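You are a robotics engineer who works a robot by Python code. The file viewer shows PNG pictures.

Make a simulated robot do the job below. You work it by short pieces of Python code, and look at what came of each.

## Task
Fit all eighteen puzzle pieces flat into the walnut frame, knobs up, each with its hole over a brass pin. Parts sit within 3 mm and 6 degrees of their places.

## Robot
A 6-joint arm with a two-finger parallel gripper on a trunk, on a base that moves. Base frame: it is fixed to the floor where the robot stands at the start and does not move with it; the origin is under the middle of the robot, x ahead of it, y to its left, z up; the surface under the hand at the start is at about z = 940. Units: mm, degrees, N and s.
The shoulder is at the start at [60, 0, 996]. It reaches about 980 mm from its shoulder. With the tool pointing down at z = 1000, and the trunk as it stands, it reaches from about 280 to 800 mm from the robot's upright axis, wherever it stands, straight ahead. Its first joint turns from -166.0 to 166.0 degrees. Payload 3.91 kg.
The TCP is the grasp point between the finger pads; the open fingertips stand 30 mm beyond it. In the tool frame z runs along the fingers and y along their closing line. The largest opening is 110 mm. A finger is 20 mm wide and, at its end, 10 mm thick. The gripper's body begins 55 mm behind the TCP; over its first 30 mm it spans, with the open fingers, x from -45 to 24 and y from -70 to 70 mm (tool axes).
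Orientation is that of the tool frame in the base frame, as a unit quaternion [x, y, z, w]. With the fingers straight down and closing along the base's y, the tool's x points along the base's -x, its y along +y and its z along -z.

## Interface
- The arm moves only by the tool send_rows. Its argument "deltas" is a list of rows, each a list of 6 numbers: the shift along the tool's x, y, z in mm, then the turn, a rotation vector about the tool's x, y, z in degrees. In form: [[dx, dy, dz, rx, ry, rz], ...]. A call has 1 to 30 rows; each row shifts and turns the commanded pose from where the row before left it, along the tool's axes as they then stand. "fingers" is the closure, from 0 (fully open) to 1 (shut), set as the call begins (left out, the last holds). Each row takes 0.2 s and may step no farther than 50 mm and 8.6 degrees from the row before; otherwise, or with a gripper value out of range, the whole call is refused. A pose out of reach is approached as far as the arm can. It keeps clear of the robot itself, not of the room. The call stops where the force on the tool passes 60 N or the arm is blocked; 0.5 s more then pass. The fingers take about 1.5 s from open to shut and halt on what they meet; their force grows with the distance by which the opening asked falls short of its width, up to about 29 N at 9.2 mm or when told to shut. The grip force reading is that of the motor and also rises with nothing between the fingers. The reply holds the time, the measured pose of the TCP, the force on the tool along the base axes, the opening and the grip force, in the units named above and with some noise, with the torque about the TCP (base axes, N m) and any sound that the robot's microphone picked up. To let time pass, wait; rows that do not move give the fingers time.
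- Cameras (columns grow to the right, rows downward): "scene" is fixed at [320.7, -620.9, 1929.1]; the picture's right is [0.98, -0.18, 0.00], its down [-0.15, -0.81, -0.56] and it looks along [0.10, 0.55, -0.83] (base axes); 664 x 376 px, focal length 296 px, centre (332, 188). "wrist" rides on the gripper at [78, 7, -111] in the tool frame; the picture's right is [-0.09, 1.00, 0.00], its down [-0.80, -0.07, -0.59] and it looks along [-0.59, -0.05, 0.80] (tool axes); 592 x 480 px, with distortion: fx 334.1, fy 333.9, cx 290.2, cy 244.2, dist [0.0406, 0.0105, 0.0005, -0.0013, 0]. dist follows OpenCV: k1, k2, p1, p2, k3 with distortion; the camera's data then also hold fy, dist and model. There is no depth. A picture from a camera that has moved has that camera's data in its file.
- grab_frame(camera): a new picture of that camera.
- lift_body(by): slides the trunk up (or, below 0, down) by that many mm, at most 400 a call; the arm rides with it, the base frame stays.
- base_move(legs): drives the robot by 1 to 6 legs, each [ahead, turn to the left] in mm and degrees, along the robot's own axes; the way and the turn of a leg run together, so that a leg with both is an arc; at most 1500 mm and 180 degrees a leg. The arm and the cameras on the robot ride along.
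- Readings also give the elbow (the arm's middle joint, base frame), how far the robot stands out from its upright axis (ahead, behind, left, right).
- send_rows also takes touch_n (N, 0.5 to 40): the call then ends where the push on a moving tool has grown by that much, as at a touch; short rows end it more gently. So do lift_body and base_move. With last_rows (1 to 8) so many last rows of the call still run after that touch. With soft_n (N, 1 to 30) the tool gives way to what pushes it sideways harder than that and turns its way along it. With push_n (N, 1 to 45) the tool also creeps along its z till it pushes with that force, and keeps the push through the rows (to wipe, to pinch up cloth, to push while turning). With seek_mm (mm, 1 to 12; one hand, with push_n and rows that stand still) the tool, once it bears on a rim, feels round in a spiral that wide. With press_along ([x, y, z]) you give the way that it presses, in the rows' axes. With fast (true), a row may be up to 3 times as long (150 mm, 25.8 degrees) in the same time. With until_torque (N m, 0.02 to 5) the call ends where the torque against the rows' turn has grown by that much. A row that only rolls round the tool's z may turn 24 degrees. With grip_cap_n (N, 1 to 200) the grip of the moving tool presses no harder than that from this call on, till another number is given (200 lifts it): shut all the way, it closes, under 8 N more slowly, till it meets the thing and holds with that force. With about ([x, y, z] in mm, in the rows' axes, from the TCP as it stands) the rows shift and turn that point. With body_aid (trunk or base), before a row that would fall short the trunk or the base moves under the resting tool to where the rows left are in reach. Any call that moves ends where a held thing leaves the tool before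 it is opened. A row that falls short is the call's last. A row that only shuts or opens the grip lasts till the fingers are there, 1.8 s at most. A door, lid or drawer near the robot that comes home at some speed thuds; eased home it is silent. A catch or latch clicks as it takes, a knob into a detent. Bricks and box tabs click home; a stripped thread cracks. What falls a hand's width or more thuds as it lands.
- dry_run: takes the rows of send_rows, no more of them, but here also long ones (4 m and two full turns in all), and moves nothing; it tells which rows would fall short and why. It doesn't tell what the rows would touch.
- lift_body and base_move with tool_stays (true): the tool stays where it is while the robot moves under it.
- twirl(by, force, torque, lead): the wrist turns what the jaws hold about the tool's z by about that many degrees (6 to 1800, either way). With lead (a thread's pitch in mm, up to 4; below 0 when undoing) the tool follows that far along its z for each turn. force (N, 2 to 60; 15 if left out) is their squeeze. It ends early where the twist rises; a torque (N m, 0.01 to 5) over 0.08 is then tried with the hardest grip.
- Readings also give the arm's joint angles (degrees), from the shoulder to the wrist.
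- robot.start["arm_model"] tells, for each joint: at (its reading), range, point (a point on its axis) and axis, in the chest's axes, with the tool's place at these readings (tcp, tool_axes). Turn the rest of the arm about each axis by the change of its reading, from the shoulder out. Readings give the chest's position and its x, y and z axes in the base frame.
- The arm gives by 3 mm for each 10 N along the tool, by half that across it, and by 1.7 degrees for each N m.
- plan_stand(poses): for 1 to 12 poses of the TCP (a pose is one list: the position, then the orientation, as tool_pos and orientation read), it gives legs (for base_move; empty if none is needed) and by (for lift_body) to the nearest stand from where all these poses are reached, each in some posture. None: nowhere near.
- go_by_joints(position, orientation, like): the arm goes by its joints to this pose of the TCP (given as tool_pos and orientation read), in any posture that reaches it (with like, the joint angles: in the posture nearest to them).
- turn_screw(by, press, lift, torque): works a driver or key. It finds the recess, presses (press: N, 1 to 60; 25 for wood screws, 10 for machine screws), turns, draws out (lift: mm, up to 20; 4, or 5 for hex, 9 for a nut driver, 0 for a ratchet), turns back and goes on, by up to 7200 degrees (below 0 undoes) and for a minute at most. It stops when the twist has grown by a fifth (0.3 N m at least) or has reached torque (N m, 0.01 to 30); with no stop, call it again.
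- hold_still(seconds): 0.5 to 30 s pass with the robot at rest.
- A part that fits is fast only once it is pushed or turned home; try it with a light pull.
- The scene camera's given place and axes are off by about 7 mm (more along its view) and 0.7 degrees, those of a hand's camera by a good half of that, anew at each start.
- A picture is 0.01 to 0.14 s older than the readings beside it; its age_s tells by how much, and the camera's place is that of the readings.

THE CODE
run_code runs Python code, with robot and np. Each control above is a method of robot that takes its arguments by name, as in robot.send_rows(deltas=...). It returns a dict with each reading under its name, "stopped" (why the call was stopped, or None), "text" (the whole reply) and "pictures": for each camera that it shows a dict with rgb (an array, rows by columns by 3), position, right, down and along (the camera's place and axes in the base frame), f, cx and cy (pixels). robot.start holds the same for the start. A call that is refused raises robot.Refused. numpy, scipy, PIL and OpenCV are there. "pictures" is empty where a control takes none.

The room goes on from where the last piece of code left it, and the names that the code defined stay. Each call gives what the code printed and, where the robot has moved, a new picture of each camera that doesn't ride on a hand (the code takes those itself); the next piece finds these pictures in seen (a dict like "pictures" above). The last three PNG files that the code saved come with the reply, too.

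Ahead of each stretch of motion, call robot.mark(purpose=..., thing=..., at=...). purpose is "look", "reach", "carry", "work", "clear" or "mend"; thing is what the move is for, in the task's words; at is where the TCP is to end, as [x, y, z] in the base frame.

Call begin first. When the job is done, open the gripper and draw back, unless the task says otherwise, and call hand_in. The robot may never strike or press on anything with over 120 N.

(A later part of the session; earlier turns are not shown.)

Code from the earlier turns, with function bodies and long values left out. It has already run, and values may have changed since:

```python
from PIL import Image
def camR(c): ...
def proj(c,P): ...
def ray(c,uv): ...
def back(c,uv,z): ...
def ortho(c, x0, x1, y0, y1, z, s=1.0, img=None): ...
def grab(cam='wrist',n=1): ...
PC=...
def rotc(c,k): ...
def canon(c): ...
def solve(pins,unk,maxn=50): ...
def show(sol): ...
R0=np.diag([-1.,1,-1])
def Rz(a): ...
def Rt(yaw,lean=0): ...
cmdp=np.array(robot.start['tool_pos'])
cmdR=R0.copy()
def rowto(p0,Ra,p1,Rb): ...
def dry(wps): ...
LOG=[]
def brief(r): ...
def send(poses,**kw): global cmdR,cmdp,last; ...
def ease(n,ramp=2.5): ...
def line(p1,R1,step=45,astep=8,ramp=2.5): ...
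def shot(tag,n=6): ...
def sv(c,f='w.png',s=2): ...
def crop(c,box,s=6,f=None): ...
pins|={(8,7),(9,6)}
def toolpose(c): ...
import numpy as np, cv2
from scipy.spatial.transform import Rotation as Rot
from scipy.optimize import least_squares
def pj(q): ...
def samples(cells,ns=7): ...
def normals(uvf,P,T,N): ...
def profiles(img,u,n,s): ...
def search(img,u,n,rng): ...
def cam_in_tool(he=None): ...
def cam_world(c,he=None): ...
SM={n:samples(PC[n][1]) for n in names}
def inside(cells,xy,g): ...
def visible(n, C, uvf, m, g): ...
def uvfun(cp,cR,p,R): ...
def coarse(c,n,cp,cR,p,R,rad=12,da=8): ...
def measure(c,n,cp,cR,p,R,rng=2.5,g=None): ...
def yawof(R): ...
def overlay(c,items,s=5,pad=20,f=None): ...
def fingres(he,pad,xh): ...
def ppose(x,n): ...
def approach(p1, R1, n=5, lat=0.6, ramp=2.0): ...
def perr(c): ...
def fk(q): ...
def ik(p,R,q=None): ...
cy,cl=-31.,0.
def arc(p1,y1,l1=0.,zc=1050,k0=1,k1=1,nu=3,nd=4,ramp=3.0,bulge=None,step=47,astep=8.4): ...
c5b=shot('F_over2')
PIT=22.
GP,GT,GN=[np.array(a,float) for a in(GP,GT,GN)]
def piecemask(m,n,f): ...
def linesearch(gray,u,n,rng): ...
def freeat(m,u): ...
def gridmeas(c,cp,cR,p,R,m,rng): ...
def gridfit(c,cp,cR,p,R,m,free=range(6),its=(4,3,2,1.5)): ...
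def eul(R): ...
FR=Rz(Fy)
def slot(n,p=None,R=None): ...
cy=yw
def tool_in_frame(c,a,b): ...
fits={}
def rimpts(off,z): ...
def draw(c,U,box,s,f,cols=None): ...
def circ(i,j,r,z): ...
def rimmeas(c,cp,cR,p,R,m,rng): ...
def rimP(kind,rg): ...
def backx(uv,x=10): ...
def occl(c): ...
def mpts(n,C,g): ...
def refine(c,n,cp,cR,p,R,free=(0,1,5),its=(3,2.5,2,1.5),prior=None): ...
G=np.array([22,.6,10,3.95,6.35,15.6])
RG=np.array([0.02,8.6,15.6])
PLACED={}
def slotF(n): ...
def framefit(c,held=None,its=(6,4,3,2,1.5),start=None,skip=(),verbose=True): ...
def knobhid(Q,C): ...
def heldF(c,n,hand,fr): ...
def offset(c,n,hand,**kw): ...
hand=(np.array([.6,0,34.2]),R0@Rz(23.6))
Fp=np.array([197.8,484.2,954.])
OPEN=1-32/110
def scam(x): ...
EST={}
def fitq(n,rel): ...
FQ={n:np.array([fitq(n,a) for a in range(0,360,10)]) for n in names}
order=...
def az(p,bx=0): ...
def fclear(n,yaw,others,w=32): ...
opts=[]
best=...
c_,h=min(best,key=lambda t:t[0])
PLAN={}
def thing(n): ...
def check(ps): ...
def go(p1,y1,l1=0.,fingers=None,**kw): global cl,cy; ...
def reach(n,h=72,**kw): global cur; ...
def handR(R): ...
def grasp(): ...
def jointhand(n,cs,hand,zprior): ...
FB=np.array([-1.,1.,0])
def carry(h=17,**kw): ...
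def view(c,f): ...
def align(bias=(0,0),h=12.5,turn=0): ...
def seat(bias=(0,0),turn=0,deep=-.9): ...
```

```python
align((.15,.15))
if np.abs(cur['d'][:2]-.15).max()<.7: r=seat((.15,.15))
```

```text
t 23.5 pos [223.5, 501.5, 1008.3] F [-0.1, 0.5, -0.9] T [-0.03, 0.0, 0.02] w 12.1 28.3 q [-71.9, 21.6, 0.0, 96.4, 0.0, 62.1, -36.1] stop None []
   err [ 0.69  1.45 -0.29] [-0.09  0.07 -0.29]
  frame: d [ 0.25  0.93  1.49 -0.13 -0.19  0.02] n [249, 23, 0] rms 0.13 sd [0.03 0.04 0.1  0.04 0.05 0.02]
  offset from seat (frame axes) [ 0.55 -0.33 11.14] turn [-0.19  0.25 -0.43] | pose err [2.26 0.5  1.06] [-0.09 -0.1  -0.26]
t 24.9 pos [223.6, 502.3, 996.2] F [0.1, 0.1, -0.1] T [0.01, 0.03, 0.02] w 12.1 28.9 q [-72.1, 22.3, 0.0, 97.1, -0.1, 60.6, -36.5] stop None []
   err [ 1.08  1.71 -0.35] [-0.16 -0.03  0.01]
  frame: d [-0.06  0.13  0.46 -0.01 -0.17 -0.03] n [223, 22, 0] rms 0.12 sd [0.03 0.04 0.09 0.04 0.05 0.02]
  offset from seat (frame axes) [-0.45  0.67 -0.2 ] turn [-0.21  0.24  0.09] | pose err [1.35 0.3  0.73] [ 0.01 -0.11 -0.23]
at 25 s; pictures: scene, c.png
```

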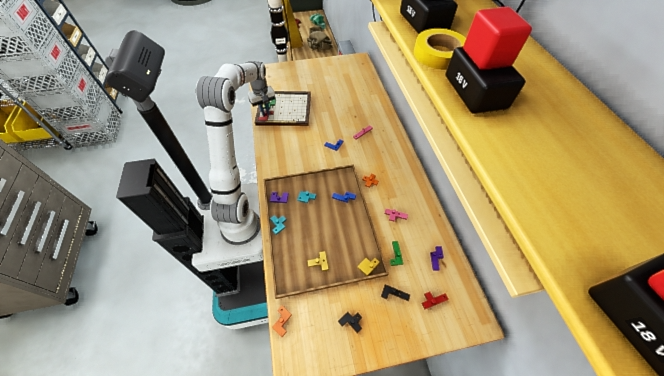

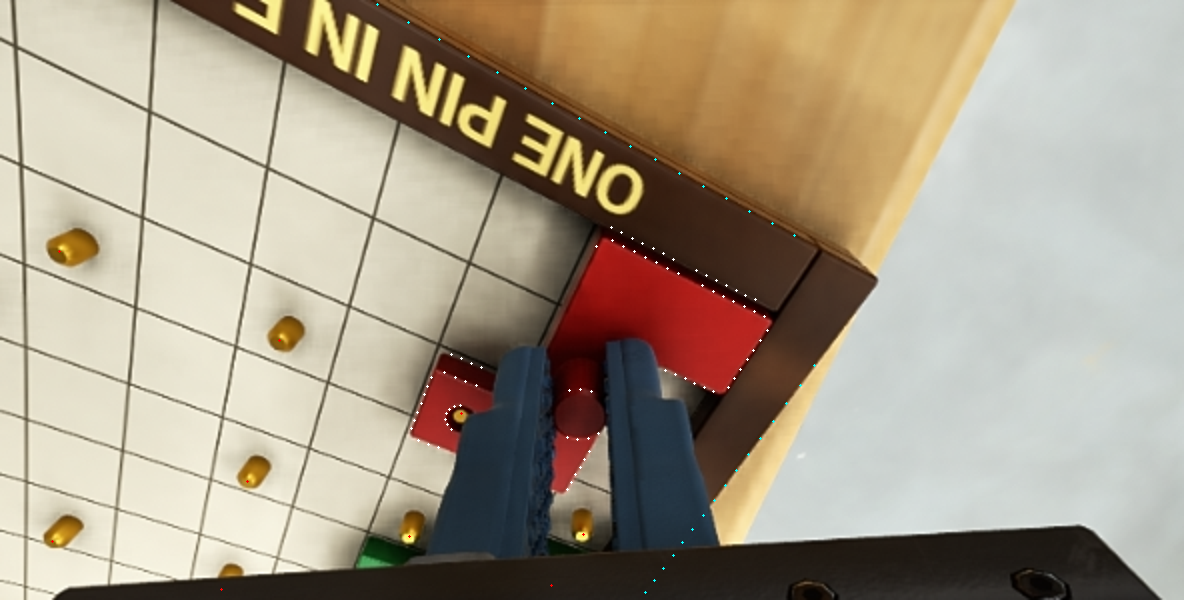

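```python
def truth(c):
    tp,tR=toolpose(c); a,b=c['fr']; return Fp+FR@b.T@(tp-a),FR@b.T@tR
def stats(k=0):
    prev=None
    for c in LOG[k:]:
        qc=ik(c['cmdp'],c['cmdR'])[0]
        if 'fr' in c:
            p,R=truth(c); qt=ik(p,R)[0]
            print(c['tag'].ljust(13),'true-cmd',(p-c['cmdp']).round(2),'rd-cmd',(c['tp']-c['cmdp']).round(1),'dq',(qt-qc).round(2),'step',None if prev is None else (qc-prev).round(2))
        prev=qc
stats()
crop(cur['c'],(190,100,400,260),6,'w.png')
```

```text
W_over        true-cmd [ 1.86 -1.04 -0.03] rd-cmd [0.8 0.6 0.4] dq [ 0.32  0.03 -0.04  0.41  0.18 -0.26] step [ -6.14  11.17  -5.6   -0.    -5.56 -46.14]
W_low         true-cmd [ 1.64 -0.97  0.42] rd-cmd [-0.7  0.5  0.7] dq [ 0.31  0.01 -0.08  0.42  0.24 -0.28] step [-0.19  0.49  0.29  0.   -0.78 -0.25]
W_set         true-cmd [ 1.48 -1.26  0.8 ] rd-cmd [ 0.2  0.6 -0.4] dq [ 0.3  -0.05 -0.04  0.42  0.28 -0.29] step [ 0.01  0.51  1.13  0.   -1.64 -0.01]
W_rel         true-cmd [ 1.51 -1.12  0.52] rd-cmd [ 0.2  0.8 -0.7] dq [ 0.29 -0.02 -0.05  0.41  0.25 -0.28] step [0. 0. 0. 0. 0. 0.]
redZ_over     true-cmd [1.71 0.01 0.93] rd-cmd [0.6 0.8 2.4] dq [ 0.22 -0.01 -0.14  0.12  0.08 -0.42] step [-11.87  20.59 -33.18   0.    12.58  43.52]
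redZ_low      true-cmd [ 1.98 -0.52 -0.43] rd-cmd [ 0.7  1.5 -0.3] dq [ 0.26  0.01  0.05  0.09 -0.11 -0.02] step [-0.01  0.16  0.68  0.   -0.84  0.09]
redZ_set      true-cmd [1.51 0.12 0.27] rd-cmd [ 1.1  1.7 -0.3] dq [ 0.18  0.04 -0.11  0.08  0.03 -0.03] step [-0.05  0.73  0.9   0.   -1.63 -0.38]
at 25 s; pictures: w.png
```

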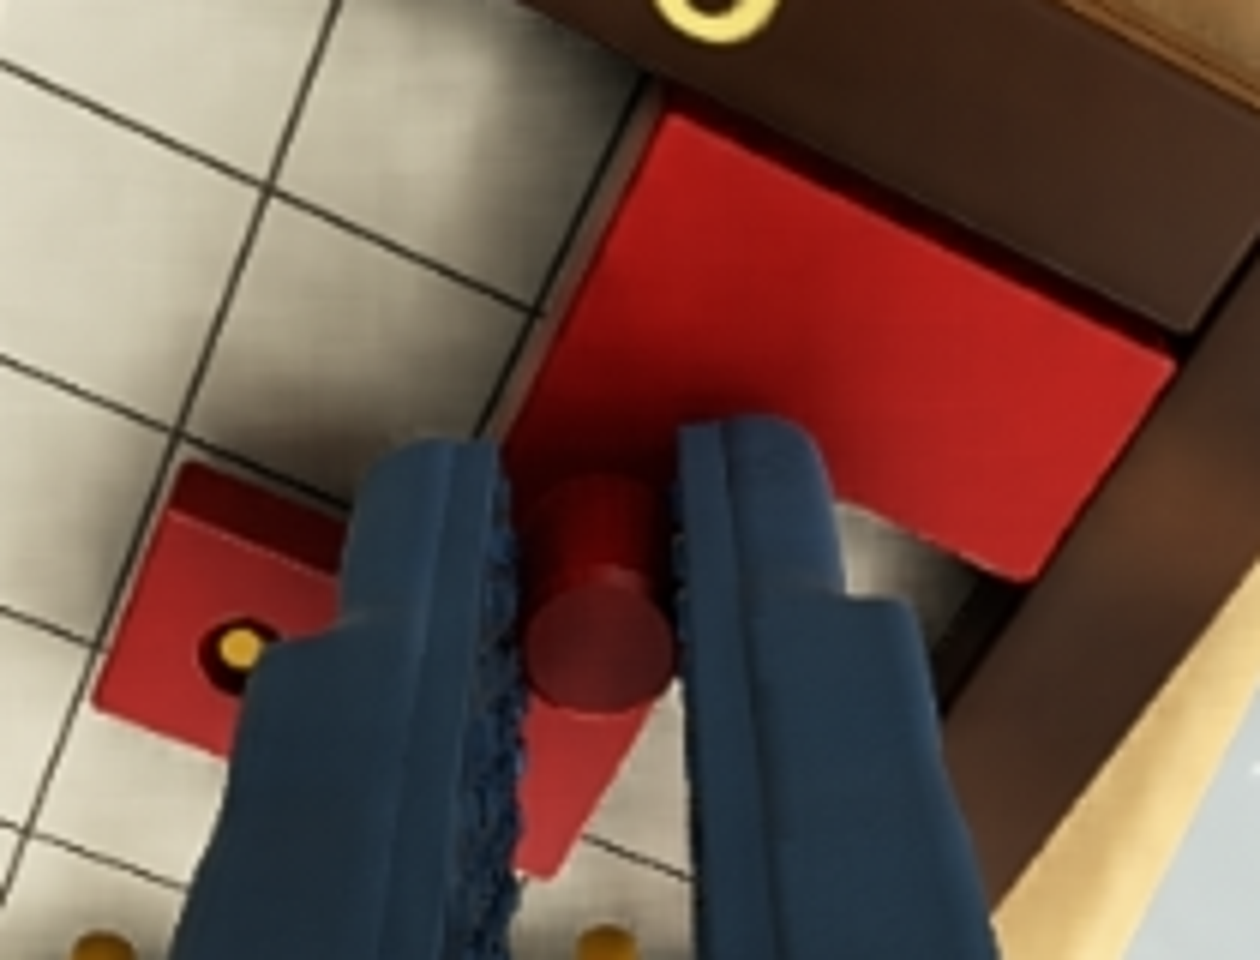

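```python
def nudge(dx,dy,dz=0,turn=0):
    n=cur['n']; r=send([(cmdp+FR@[dx,dy,dz],Rz(turn)@cmdR)]); c=shot(n+'_ndg'); cur['d'],cur['rv']=offset(c,n,cur['hand']); cur['c']=c
def release():
    n=cur['n']; robot.mark(purpose='clear',thing=thing(n),at=cmdp.round(1).tolist())
    d,rv=cur['d'],cur['rv']; r=send([(cmdp,cmdR)],fingers=OPEN); c=shot(n+'_rel')
    PLACED[n]=(slotF(n)[0]+[d[0],d[1],0],Rz(rv[2])@slotF(n)[1]); crop(c,(130,50,450,290),3,'c.png')
nudge(.25,-.45,-.4); release(); reach('blueV')
```

```text
t 25.4 pos [224.3, 501.3, 996.4] F [-0.3, 0.4, -1.1] T [0.05, 0.01, 0.0] w 12.1 29.7 q [-71.9, 22.2, 0.0, 97.3, 0.0, 60.5, -36.7] stop None []
   err [1.63 1.2  0.25] [0.   0.   0.01]
  frame: d [-0.63  1.45  0.5  -0.   -0.15 -0.03] n [224, 23, 0] rms 0.12 sd [0.03 0.04 0.09 0.04 0.05 0.02]
  offset from seat (frame axes) [ 0.52 -0.1  -0.4 ] turn [-0.12  0.27  0.11] | pose err [1.71 1.18 0.98] [ 0.11 -0.09 -0.19]
t 26.2 pos [224.4, 501.4, 996.2] F [-0.4, 0.1, 0.3] T [0.01, -0.03, 0.05] w 32.1 0.1 q [-71.9, 22.3, 0.0, 97.3, 0.0, 60.4, -36.7] stop None []
   err [1.73 1.3  0.05] [0.   0.   0.01]
t 29.4 pos [521.9, 265.6, 1024.7] F [0.0, -0.5, 0.1] T [0.02, 0.01, -0.01] w 32.1 0.1 q [-29.9, 21.6, 0.0, 93.9, 0.2, 64.5, -95.1] stop None []
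   err [ 0.5 -0.4  2.7] [ 0.15  0.05 -0.18]
  seen [525.54 266.29 949.37] 48.98 (97, 0.2) fixed z [525.67 266.13 950.  ] (94, 0.22) expected [521.4 266.  950. ] 49.3 pose err [ 0.81 -0.42  1.03] [ 0.19  0.01 -0.21]
at 29 s; pictures: scene, c.png, a.png
```

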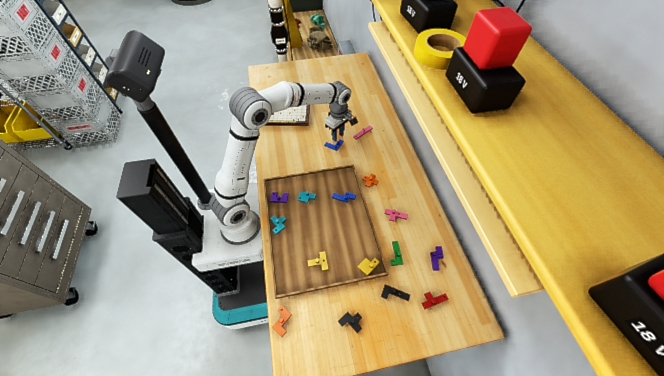

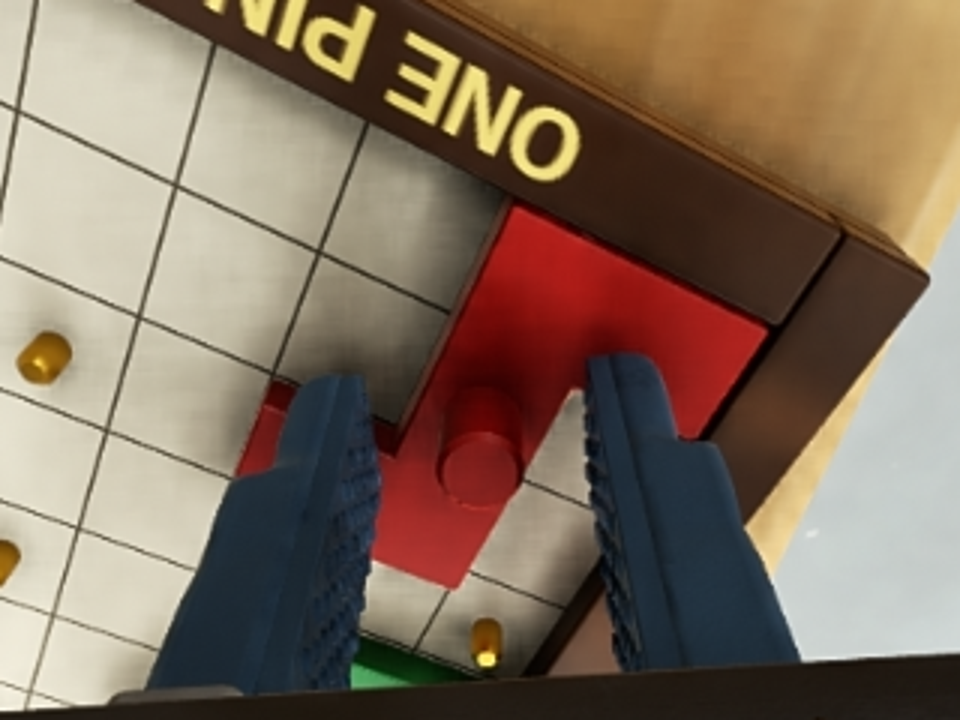

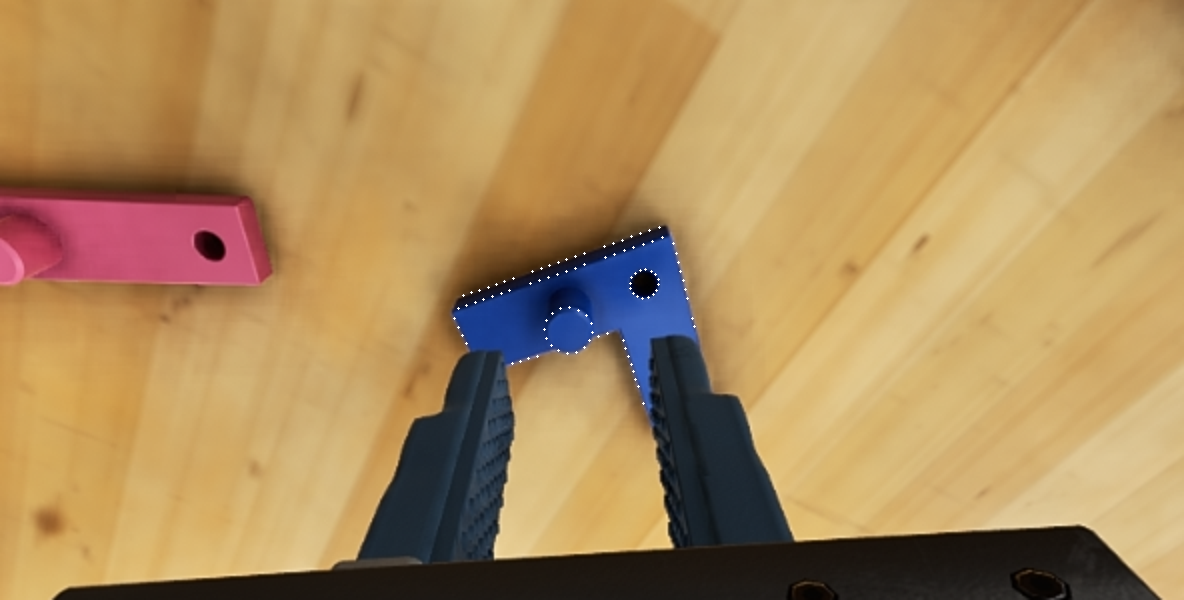

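```python
FB=np.array([-1.7,.5,0])
grasp(); carry()
```

```text
t 30.7 pos [526.7, 267.8, 983.6] F [-0.2, -0.2, 0.8] T [-0.05, -0.01, 0.0] w 32.1 0.1 q [-29.8, 24.3, 0.0, 96.4, 0.2, 59.2, -95.2] stop None []
   err [1.72 1.22 1.65] [ 0.15  0.05 -0.18]
  before grip [-0.85  1.02 34.35] (54, 0.13)
t 31.5 pos [524.8, 267.8, 982.4] F [0.4, -0.7, 1.0] T [0.02, 0.01, -0.01] w 11.9 28.6 q [-29.8, 24.2, 0.0, 96.5, 0.2, 59.2, -95.2] stop None []
   err [-0.18  1.22  0.45] [ 0.15  0.05 -0.18]
  in hand [-0.93  0.18 33.55] [ -0.16   0.14 -74.73] (77, 0.22)
t 36.7 pos [203.8, 530.1, 1015.7] F [-0.2, -0.4, -1.0] T [0.0, 0.0, -0.02] w 11.8 29.6 q [-74.8, 24.0, 0.0, 91.4, 0.0, 64.4, 102.0] stop None []
   err [-0.44  2.08  1.15] [ 0.2  -0.17 -0.04]
  now in hand [-0.78  0.32 33.55] -74.9 (71, 0.39) | free z [-0.36  0.17 32.4 ] (69, 0.32)
  joint [-0.79  0.21 33.37] -74.8
  frame: d [-3.15  2.31  0.24 -0.01  0.22 -0.13] n [116, 47, 16] rms 0.2 sd [0.08 0.06 0.11 0.06 0.07 0.04]
  offset from seat (frame axes) [-0.13 -0.06 17.92] turn [ 0.28 -0.04 -0.07] | pose err [-0.85  2.2   0.97] [ 0.12 -0.01 -0.12]
at 37 s; pictures: scene, b.png
```

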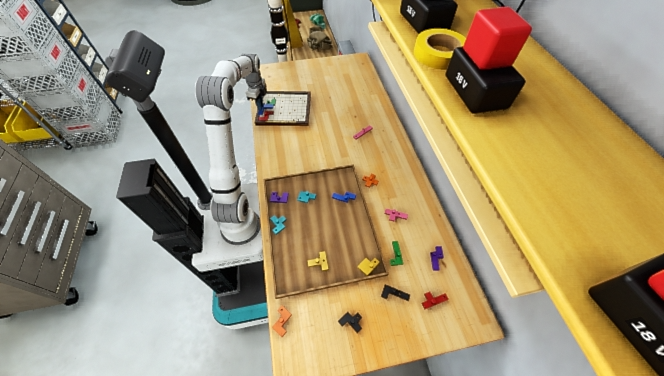

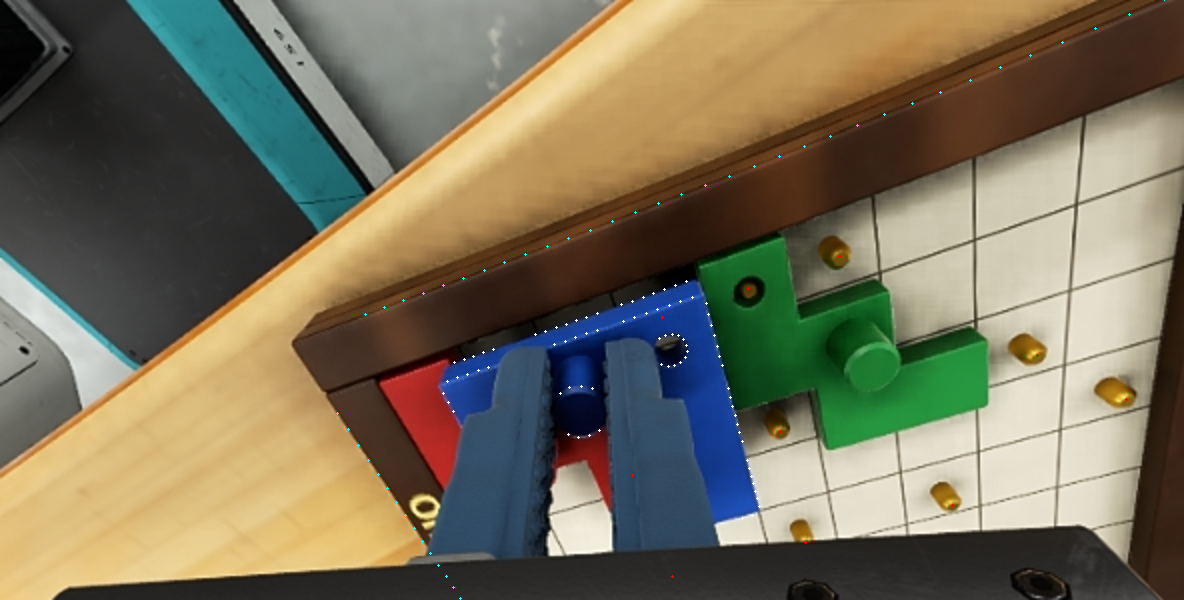

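```python
n='blueV'; ct=cam_in_tool()
ims=[overlay(c,[(n,*ct,*cur['hand'])],6,pad=10) for c in(cur['cg'],cur['c'])]
Image.fromarray(np.vstack(ims)).save('w.png')
def resid(c,n,a,b):
    idx,e,nn=measure(c,n,*ct,a,b,2); A,T,N,K=SM[n]; P,wt=mpts(n,b.T@(ct[0]-a),G); r_=((e-uvfun(*ct,a,b)(P[idx]))*nn).sum(1)
    fac=((b.T@(ct[0]-a)-P)*N).sum(1)>0; key=[(int(K[i]),int(fac[i]))+((int(N[i,0]),int(N[i,1]),int(round((P[i]@N[i])/11))) if K[i]<2 else ()) for i in idx]
    print(c['tag'],{k:(key.count(k),round(float(np.mean([r for r,kk in zip(r_,key) if kk==k])),2)) for k in sorted(set(key))})
for c in(cur['cg'],cur['c']): resid(c,n,*cur['hand'])
```

```text
blueV_grip {(0, 0, -1, 0, 3): (21, -0.1), (0, 0, 0, 1, 5): (2, -0.33), (0, 0, 1, 0, 3): (3, 0.13), (0, 1, 0, -1, 1): (16, -0.4), (1, 1, 0, -1, 1): (19, 0.06), (2, 0): (6, 0.2), (2, 1): (6, -0.31), (3, 0): (4, -0.27)}
blueV_over {(0, 0, -1, 0, 3): (21, 0.23), (0, 0, 0, 1, 5): (2, -0.3), (0, 0, 1, 0, 3): (3, 0.93), (0, 1, 0, -1, 1): (17, -0.92), (1, 1, 0, -1, 1): (19, 0.03), (2, 0): (6, -0.33), (2, 1): (6, -0.23), (3, 0): (4, -0.78), (3, 1): (4, 0.17)}
at 37 s; pictures: w.png
```

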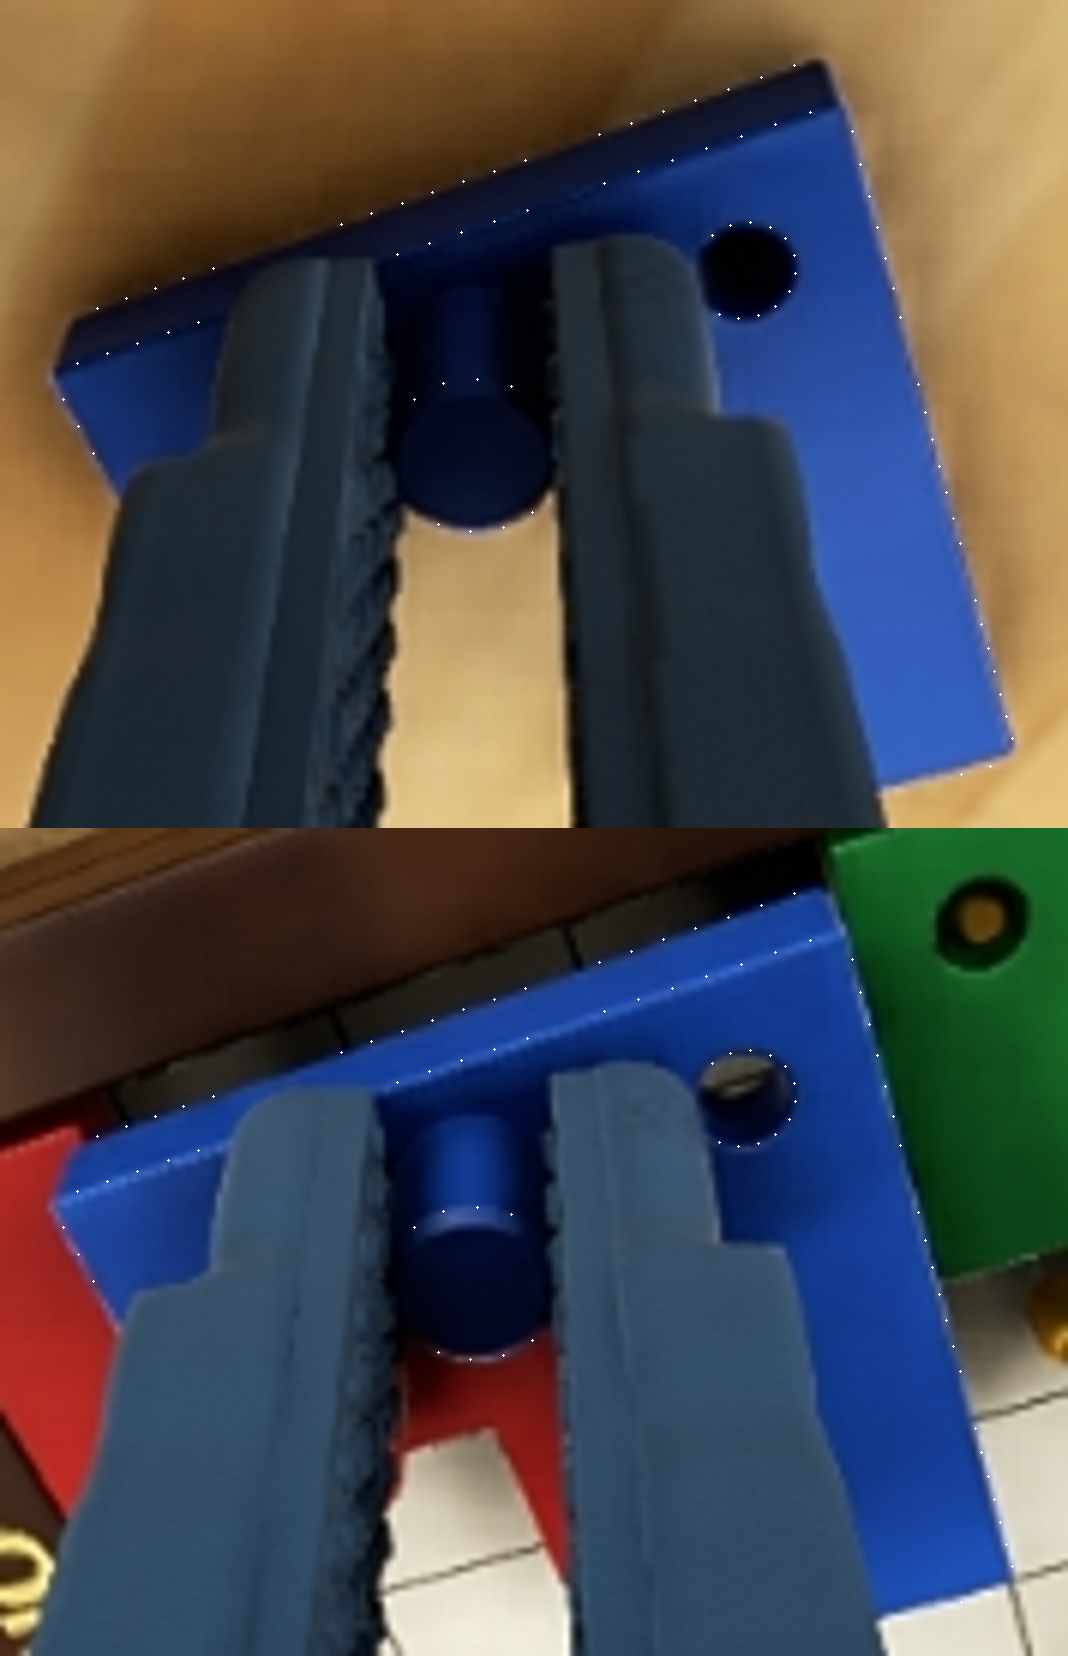

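```python
def startfor(c):
    tp,tR=toolpose(c); return Fp+(tp-(c['cmdp']-FB+[0,0,.5])),FR.copy()
def offset(c,n,hand,start=None,**kw):
    fr=framefit(c,(n,*hand),start=startfor(c) if start is None else start,**kw); c['fr']=fr; p,R=heldF(c,n,hand,fr); sp,sR=slotF(n); d=p-sp; rv=Rot.from_matrix(R@sR.T).as_rotvec(degrees=True)
    print('  offset from seat (frame axes)',d.round(2),'turn',rv.round(2),'| true-cmd',(truth(c)[0]-c['cmdp']).round(2)); return d,rv
def seat(bias=(0,0),turn=0,deep=-1.6,gain=1.,touch=5):
    global cmdp
    n=cur['n']; d=cur['d']; dl=np.r_[(np.array(bias)-d[:2])*gain,deep-d[2]]; e0=truth(cur['c'])[0]-cmdp
    r=send(approach(cmdp+FR@dl,Rz((turn-cur['rv'][2])*gain)@cmdR,6 if d[2]>14 else 5,lat=max(.1,(d[2]-12)/(d[2]-deep))),touch_n=touch)
    c=shot(n+'_set'); cur['d'],cur['rv']=offset(c,n,cur['hand'],start=cur['c']['fr']); cur['c']=c; view(c,'c.png')
    if r['stopped']: cmdp=truth(c)[0]-e0; print(r['text'])
    return r
r=seat((.35,-.1))
```

```text
t 38.3 pos [205.3, 529.4, 996.6] F [-0.2, 0.0, 3.3] T [-0.08, 0.0, 0.02] w 11.8 29.4 q [-74.7, 25.2, 0.0, 92.8, -0.1, 61.9, 101.9] stop None []
   err [0.59 1.52 1.57] [ 0.11 -0.03  0.  ]
  frame: d [-0.46 -1.58  0.14 -0.07  0.08 -0.  ] n [85, 19, 16] rms 0.18 sd [0.1  0.08 0.09 0.07 0.08 0.05]
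  offset from seat (frame axes) [ 0.64  0.33 -1.06] turn [ 0.25 -0.12 -0.04] | true-cmd [ 1.86 -0.28  1.29]
at 38 s; pictures: scene, c.png
```

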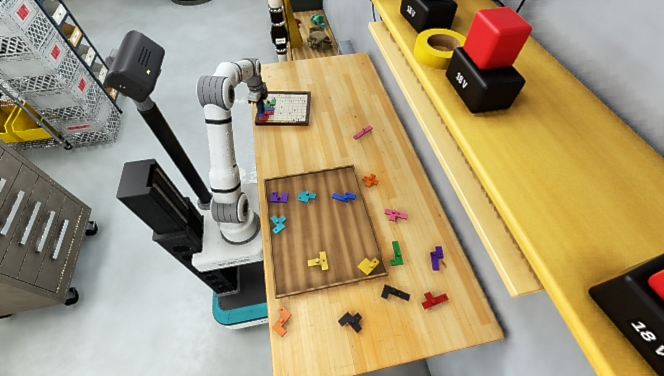

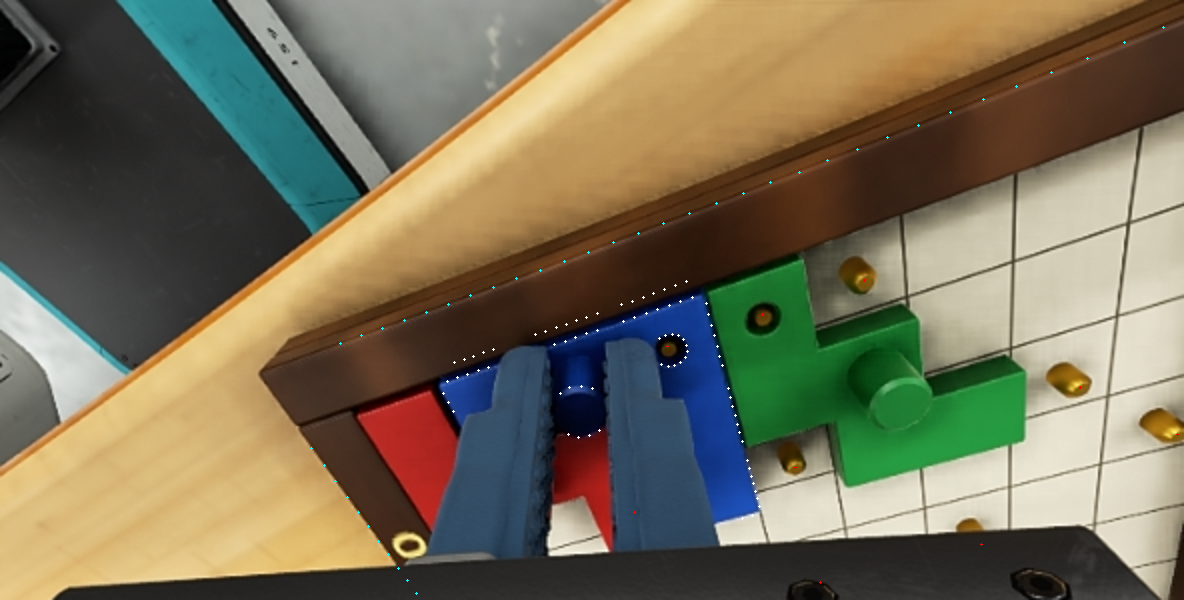

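```python
release()
def circfit(c,xy,z,r,rng=2.,thr=8):
    f=uvfun(*cam_world(c),*c['fr']); t=np.arange(0,6.28,np.pi/16); N=np.c_[np.cos(t),np.sin(t),0*t]; T=np.c_[-np.sin(t),np.cos(t),0*t]; x=np.r_[xy,r]; m=occl(c)
    for it in range(3):
        u,nn=normals(f,np.r_[x[:2],z]+N*x[2],T,N); ok=freeat(m,u)
        if ok.sum()<20: return None
        e,b,o=search(c['rgb'],u,nn,rng if it==0 else 1.25); ok&=o&(b>thr)
        if ok.sum()<16: return None
        s=least_squares(lambda x:((f(np.r_[x[:2],z]+N*x[2])-e)*nn).sum(1)[ok],x,loss='soft_l1',f_scale=.2); x=s.x
    C=c['fr'][1].T@(cam_world(c)[0]-c['fr'][0]); return x,(C[:2]-x[:2])/(C[2]-z),np.std(s.fun)
byt={c['tag']:c for c in LOG}
for ij,tags in(((0,4),['W_set','blueV_over','blueV_set']),((0,3),['blueV_set']),((2,2),['redZ_set','redZ_ndg'])):
  for t in tags:
    for z,r_ in((10,4),(8,1.7)):
        o=circfit(byt[t],np.array(ij)*22.,z,r_,1.5)
        if o: print(ij,t,z,(o[0]-np.r_[np.array(ij)*22,0]).round(2),'per mm up',o[1].round(2),round(o[2],2))
for ij in((2,4),(2,7),(3,8),(4,6),(4,4),(0,5),(0,3)):
  for t in['W_over','W_set','redZ_over','blueV_over','blueV_set']:
        o=circfit(byt[t],np.array(ij)*22.,8,1.7,1.5,12)
        if o: print(ij,t,(o[0]-np.r_[np.array(ij)*22,0]).round(2),'per mm up',o[1].round(2),round(o[2],2))
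crop(cur['c'],(290,110,530,260),6,'w.png')
```

```text
t 39.1 pos [205.3, 530.5, 995.2] F [0.1, 0.1, -0.4] T [0.02, -0.04, 0.01] w 31.7 0.0 q [-74.8, 25.3, 0.0, 92.9, -0.1, 61.8, 101.9] stop None []
   err [0.59 2.62 0.17] [ 0.08 -0.14  0.  ]
(0, 4) W_set 10 [ 0.12 -0.24  3.96] per mm up [ 0.58 -0.09] 0.12
(0, 4) W_set 8 [-0.22  0.14  1.78] per mm up [ 0.58 -0.09] 0.05
(0, 4) blueV_over 10 [ 0.27 -0.19  3.83] per mm up [-0.42 -0.11] 0.16
(0, 4) blueV_over 8 [0.82 0.15 1.76] per mm up [-0.42 -0.11] 0.23
(0, 4) blueV_set 10 [ 0.15 -0.26  3.82] per mm up [-0.47 -0.12] 0.26
(0, 4) blueV_set 8 [0.85 0.11 1.78] per mm up [-0.47 -0.13] 0.27
(0, 3) blueV_set 10 [0.14 0.37 3.81] per mm up [-0.47  0.03] 0.11
(0, 3) blueV_set 8 [0.84 0.09 1.72] per mm up [-0.47  0.03] 0.06
(2, 4) W_over [-0.23  0.25  1.71] per mm up [ 0.26 -0.09] 0.28
(2, 4) W_set [-0.15  0.18  1.69] per mm up [ 0.28 -0.09] 0.18
(2, 4) blueV_over [0.4  0.1  2.25] per mm up [-0.68 -0.11] 0.3
(2, 4) blueV_set [0.3  0.25 2.32] per mm up [-0.77 -0.13] 0.31
(2, 7) W_over [-0.35  0.41  1.99] per mm up [ 0.26 -0.49] 0.32
(2, 7) W_set [-0.44  0.15  2.  ] per mm up [ 0.28 -0.54] 0.49
(2, 7) blueV_over [0.93 0.28 1.66] per mm up [-0.69 -0.52] 0.29
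(3, 8) W_over [-0.06  0.11  1.75] per mm up [ 0.12 -0.62] 0.3
(3, 8) W_set [-0.1   0.25  1.72] per mm up [ 0.13 -0.69] 0.26
(3, 8) blueV_over [0.76 0.41 1.69] per mm up [-0.82 -0.65] 0.35
(4, 6) redZ_over [-0.38  0.8   2.1 ] per mm up [-0.21 -1.07] 0.41
(4, 6) blueV_over [0.87 0.23 1.52] per mm up [-0.96 -0.38] 0.26
(4, 4) W_over [-0.1   0.14  1.73] per mm up [-0.01 -0.09] 0.1
(4, 4) W_set [-0.03  0.15  1.74] per mm up [-0.02 -0.09] 0.08
(4, 4) redZ_over [-0.1   0.47  2.15] per mm up [-0.21 -0.8 ] 0.55
(0, 5) blueV_over [0.38 0.06 1.92] per mm up [-0.42 -0.25] 0.31
(0, 5) blueV_set [0.42 0.15 2.  ] per mm up [-0.47 -0.28] 0.33
(0, 3) W_over [-0.09  0.12  1.75] per mm up [0.52 0.04] 0.1
(0, 3) W_set [-0.25  0.11  1.77] per mm up [0.58 0.06] 0.1
(0, 3) redZ_over [-0.07  0.78  1.8 ] per mm up [ 0.32 -0.67] 0.09
(0, 3) blueV_set [0.84 0.09 1.72] per mm up [-0.47  0.03] 0.06
at 39 s; pictures: scene, c.png, w.png
```

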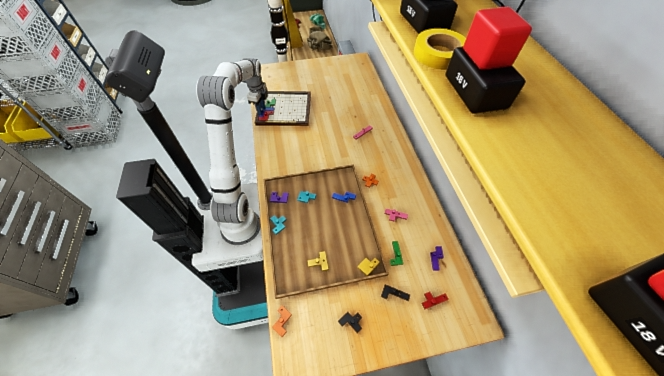

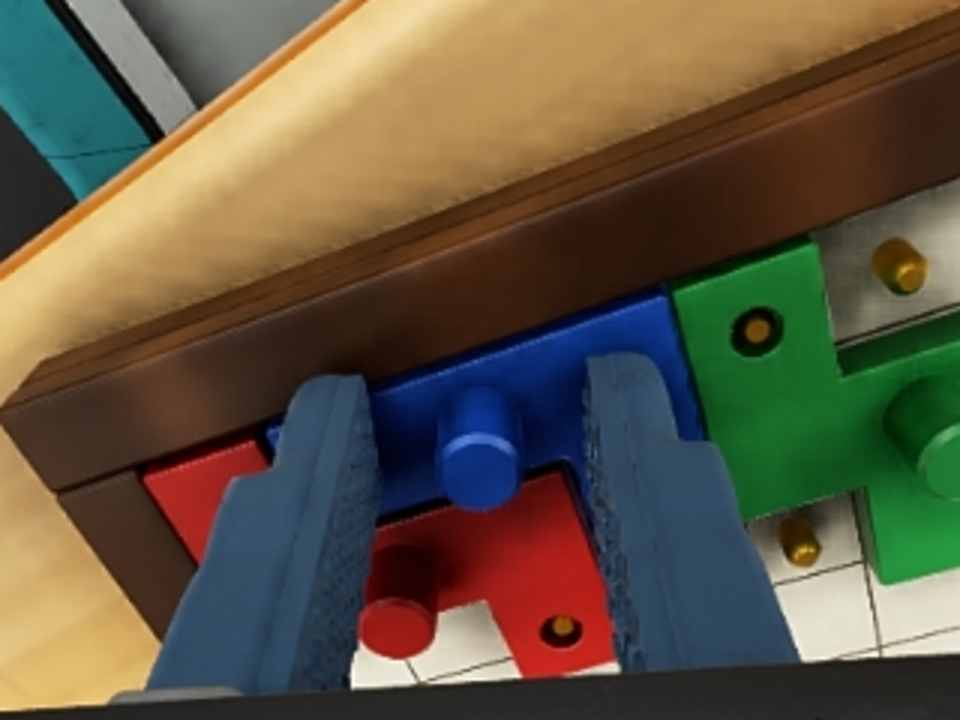

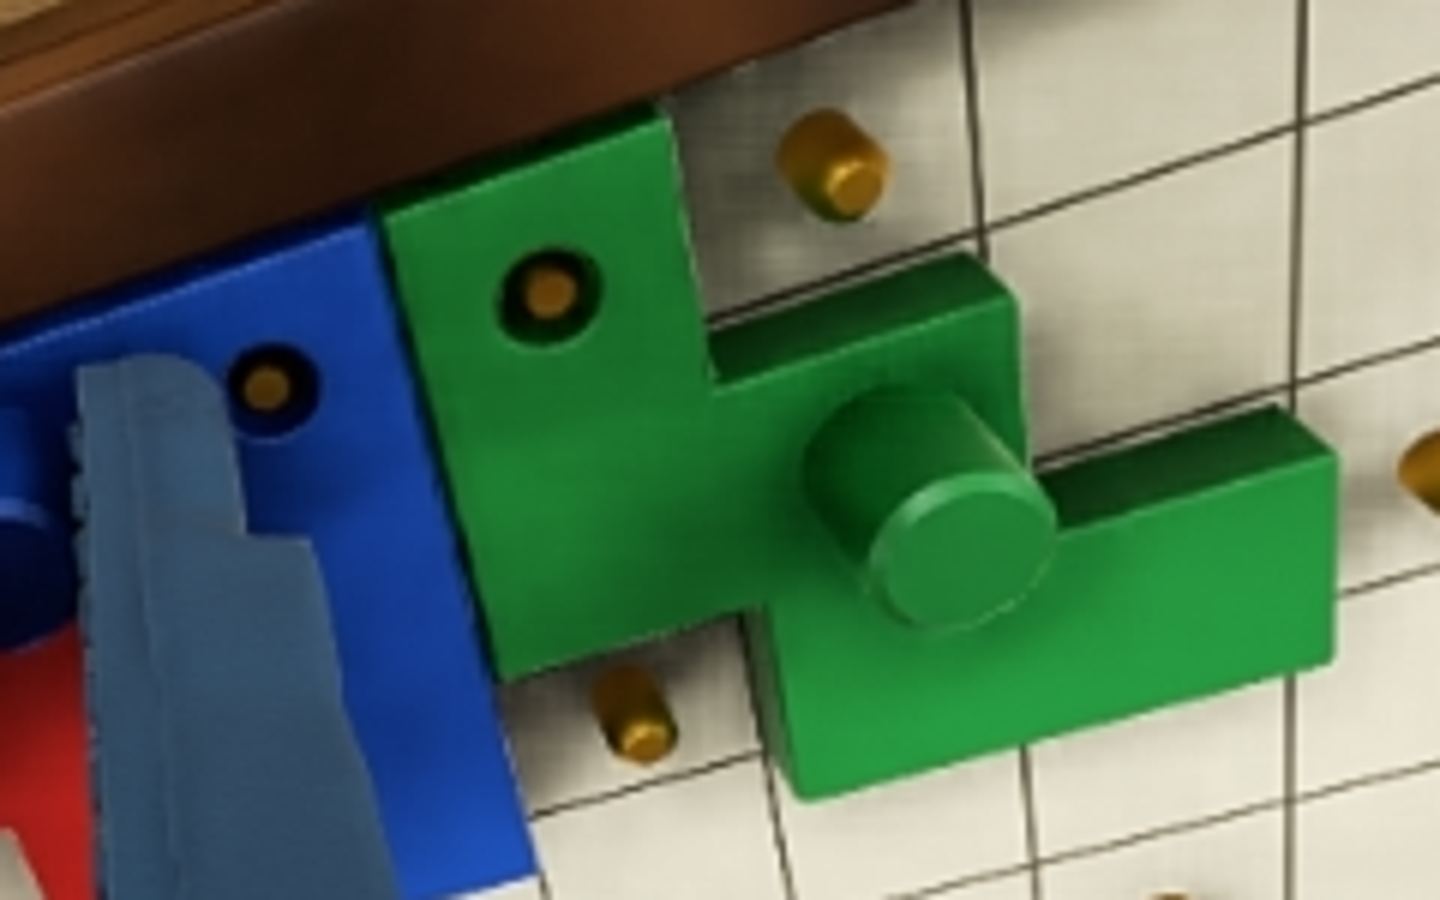

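```python
PH=8.8; PR_=1.75; TOP=9.8; HR=3.87
tt=np.arange(0,6.28,np.pi/8); CN=np.c_[np.cos(tt),np.sin(tt),0*tt]; CT=np.c_[-np.sin(tt),np.cos(tt),0*tt]
def blob(c,f,m,P,r,rng,thr=8,tol=.25,maxrms=.2):
    # image place of the centre of a level circle, or None
    t=np.arange(0,6.28,np.pi/16); N=np.c_[np.cos(t),np.sin(t),0*t]; T=np.c_[-np.sin(t),np.cos(t),0*t]; x=np.r_[P[:2],r]; z=P[2]
    for it in range(3):
        u,nn=normals(f,np.r_[x[:2],z]+N*x[2],T,N); ok=freeat(m,u)
        if ok.sum()<20: return None
        e,b,o=search(c['rgb'],u,nn,rng if it==0 else 1.25); ok&=o&(b>thr)
        if ok.sum()<18: return None
        J=np.stack([((f(np.r_[x[:2]+d[:2],z]+N*(x[2]+d[2]))-u)*nn).sum(1)/.01 for d in np.eye(3)*.01],1)[ok]; y=((e-u)*nn).sum(1)[ok]; w=np.ones(len(y))
        for k in range(4): dx=np.linalg.lstsq(J*w[:,None],y*w,rcond=None)[0]; rr=y-J@dx; w=(1+(rr/.2)**2)**-.5
        x=x+dx
        if abs(x[2]-r)>1.2: return None
    return f(np.r_[x[:2],z]) if abs(x[2]-r)<tol and np.median(np.abs(rr))<maxrms*.75 else None
def masks(c,held,p,R,placed):
    cp,cR=cam_world(c); m0=occl(c); mo=m0.copy()
    if held: t=np.zeros_like(m0); piecemask(t,held[0],uvfun(*cam_in_tool(),*held[1:])); m0|=cv2.dilate(t,np.ones((7,7),np.uint8))
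    t=np.zeros_like(m0)
    for n in placed:
        a,b=PLACED[n]
        if ((p+R@a-cp)@cR.T)[2]>60: piecemask(t,n,uvfun(cp,cR,p+R@a,R@b))
    return mo,m0,m0|cv2.dilate(t,np.ones((7,7),np.uint8))
HANDS={'greenW':hand,'redZ':(np.array([-1.28,.03,33.02]),R0@Rz(-120.3)),'blueV':cur['hand']}
def globalBA(verbose=True):
    V=[]; seq=list(PLACED)
    for c in LOG:
        if 'fr' not in c: continue
        n,st=c['tag'].split('_'); n='greenW' if n in('W','F') else n
        if n not in HANDS or st=='rel': continue
        pl=seq[:seq.index(n)] if n in seq else seq; p,R=c['fr']; cm=cam_world(c); mo,m0,m=masks(c,(n,*HANDS[n]),p,R,pl); f=uvfun(*cm,p,R)
        front=lambda P:((R@P+p-cm[0])@cm[1].T)[2]>60
        pn=[(P,u) for ij in pins for P in[np.r_[np.array(ij)*22.,PH]] if front(P) for u in[blob(c,f,mo if st=='set' else m0,P,PR_,1.5,12,.15,.15)] if u is not None]
        hl=[(seq.index(k),u) for k in pl for P in[np.r_[HOLE[k],TOP]] if front(P) for u in[blob(c,f,m0,P,HR,2)] if u is not None]
        V.append((c,cm,p,R,gridmeas(c,*cm,p,R,m,1.5),rimmeas(c,*cm,p,R,m,2),pn,hl))
    k0=5+2*len(seq)
    def vres(x,k):
        c,cm,p,R,(gi,ge,gn),rm,pn,hl=V[k]; d=x[k0+6*k:k0+6*k+6]; f=uvfun(*cm,p+d[:3],R@Rot.from_rotvec(d[3:],degrees=True).as_matrix())
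        return [((f(GP[gi]*PIT)-ge)*gn).sum(1)]+[((f(rimP(kk,x[:3])[i])-e)*nn).sum(1)*.7 for kk,i,e,nn in rm]+[(f(np.r_[P[:2],x[3]])-u)*2.5 for P,u in pn]+[(f(np.r_[x[5+2*j:7+2*j],x[4]])-u)*2.5 for j,u in hl]+[d*.05]
    x0=np.r_[RG,PH,TOP,np.concatenate([HOLE[k] for k in seq]),np.zeros(6*len(V))]
    s=least_squares(lambda x:np.concatenate([r for k in range(len(V)) for r in vres(x,k)]+[(x[:k0]-x0[:k0])*.2]),x0,loss='soft_l1',f_scale=.25,max_nfev=25); x=s.x
    print('rim,pin,top',x[:5].round(2),(np.sqrt(np.diag(np.linalg.inv(s.jac.T@s.jac)))[:5]*.2).round(2),np.std(s.fun).round(2))
    print({k:(x[5+2*j:7+2*j]-np.round(HOLE[k]/22)*22).round(2).tolist() for j,k in enumerate(seq)})
    if verbose:
      for k,v in enumerate(V):
        r=vres(x,k); print(v[0]['tag'],len(r[0]),[(kk[0],len(a),round(float(a.mean()),2)) for kk,a in zip(v[5],r[1:]) if len(a)],'pins',[(a/2.5).round(2).tolist() for a in r[1+len(v[5]):1+len(v[5])+len(v[6])]],len(v[7]))
    return x,V
HOLE={n:(a+b@np.r_[np.array(PC[n][1][-1])*22.,0])[:2] for n,(a,b) in PLACED.items()}
c5b['fr']=fits['F_over2'][2:]
x,V=globalBA()
```

```text
rim,pin,top [ 0.06  8.01 16.01  8.8   9.82] [0.01 0.07 0.05 0.04 0.92] 0.19
{'greenW': [0.15, -0.16], 'redZ': [0.47, -0.06], 'blueV': [0.65, 0.33]}
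F_over2 362 [(0, 75, -0.02), (1, 32, 0.11), (2, 73, 0.06)] pins [[0.08, -0.66], [-0.01, -0.89]] 0
W_over 209 [(0, 51, -0.01), (2, 43, -0.01)] pins [[0.01, -0.36], [-0.4, 0.39], [0.32, -0.17], [0.44, 0.37]] 0
W_low 199 [(0, 49, -0.02), (2, 41, -0.01)] pins [[-0.42, 0.27], [0.43, 0.26]] 0
W_set 202 [(0, 48, 0.0), (2, 37, -0.05)] pins [[0.08, -0.26], [-0.43, 0.28], [0.29, 0.02], [0.28, 0.32], [0.42, 0.22]] 0
redZ_over 273 [(1, 21, 0.0), (2, 8, -0.03)] pins [[-0.05, -1.01], [0.35, -0.23], [-0.15, -0.2]] 0
redZ_low 249 [(1, 15, 0.03), (2, 8, -0.03)] pins [[0.34, -0.05], [-0.21, -0.25]] 0
redZ_set 223 [(1, 14, 0.01), (2, 8, -0.01)] pins [[-0.35, -1.21], [0.45, -0.22], [0.36, -0.76]] 0
redZ_ndg 224 [(0, 1, -0.17), (1, 14, 0.03), (2, 8, -0.02)] pins [[0.09, -0.14], [0.43, -0.05], [-0.21, -0.14]] 0
blueV_over 116 [(0, 16, -0.03), (1, 23, -0.16), (2, 8, 0.03)] pins [[-0.27, -0.56], [0.2, -0.53]] 1
blueV_set 85 [(1, 11, -0.15), (2, 8, 0.02)] pins [[-0.13, -0.5], [0.33, -0.54], [-0.33, -0.29]] 0
at 39 s; pictures: none, as the robot has not moved
```

```python
RG=np.array([.06,8.0,16.0])
for t,n in(('blueV_hover','blueV'),('redZ_hover','redZ'),('W_hover2','greenW'),('W_hover2','purpleU')):
    c=byt[t]; cm=cam_world(c); a,b=coarse(c,n,*cm,EST[n][0],Rz(EST[n][1]),rad=6,da=2.6); a,b,q=refine(c,n,*cm,a,b,free=(0,1,2,5))
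    ok,u,nn,_=visible(n,b.T@(cm[0]-a),uvfun(*cm,a,b),occl(c),G); A,T,N,K=SM[n]; fac=((b.T@(cm[0]-a)-A@G)*N).sum(1)>0; ok&=((K==0)&~fac)|(K==2)|(K==1)
    ycc=cv2.cvtColor(c['rgb'],cv2.COLOR_RGB2YCrCb); e1,b1,o1=search(ycc[...,0],u[ok],nn[ok],2); e2,b2,o2=search(ycc[...,1:],u[ok],nn[ok],2); e3,b3,o3=search(c['rgb'],u[ok],nn[ok],2); o=o1&o2&o3
    M=np.c_[nn[ok][o],np.ones(o.sum())]
    print(t,n,'chroma-luma',np.linalg.lstsq(M,((e2-e1)*nn[ok]).sum(1)[o],rcond=None)[0].round(2),'rgb-luma',np.linalg.lstsq(M,((e3-e1)*nn[ok]).sum(1)[o],rcond=None)[0].round(2))
tl=[]
for k in(1,3,6,9):
    c,cm,p,R=V[k][:4]; d=x[11+6*k:17+6*k]; f=uvfun(*cm,p+d[:3],R@Rot.from_rotvec(d[3:],degrees=True).as_matrix())
    for P,u in V[k][6][:3]:
        bx=(int(u[0])-14,int(u[1])-14,int(u[0])+14,int(u[1])+14); draw(c,[f(P+CN*1.75),f(P*[1,1,0]+CN*3),[u]],bx,12,'t.png'); tl.append(np.array(Image.open('t.png')))
Image.fromarray(np.vstack([np.hstack(tl[i*3:i*3+3]) for i in range(4)])).save('t.png')
```

```text
blueV_hover blueV chroma-luma [-0.27  0.21  0.07] rgb-luma [-0.22  0.14  0.11]
redZ_hover redZ chroma-luma [-0.02  0.37  0.07] rgb-luma [-0.08  0.01  0.03]
W_hover2 greenW chroma-luma [ 0.1  -0.16 -0.31] rgb-luma [-0.03 -0.17 -0.2 ]
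W_hover2 purpleU chroma-luma [ 0.03  0.02 -0.14] rgb-luma [-0.11 -0.16 -0.08]
at 39 s; pictures: t.png
```

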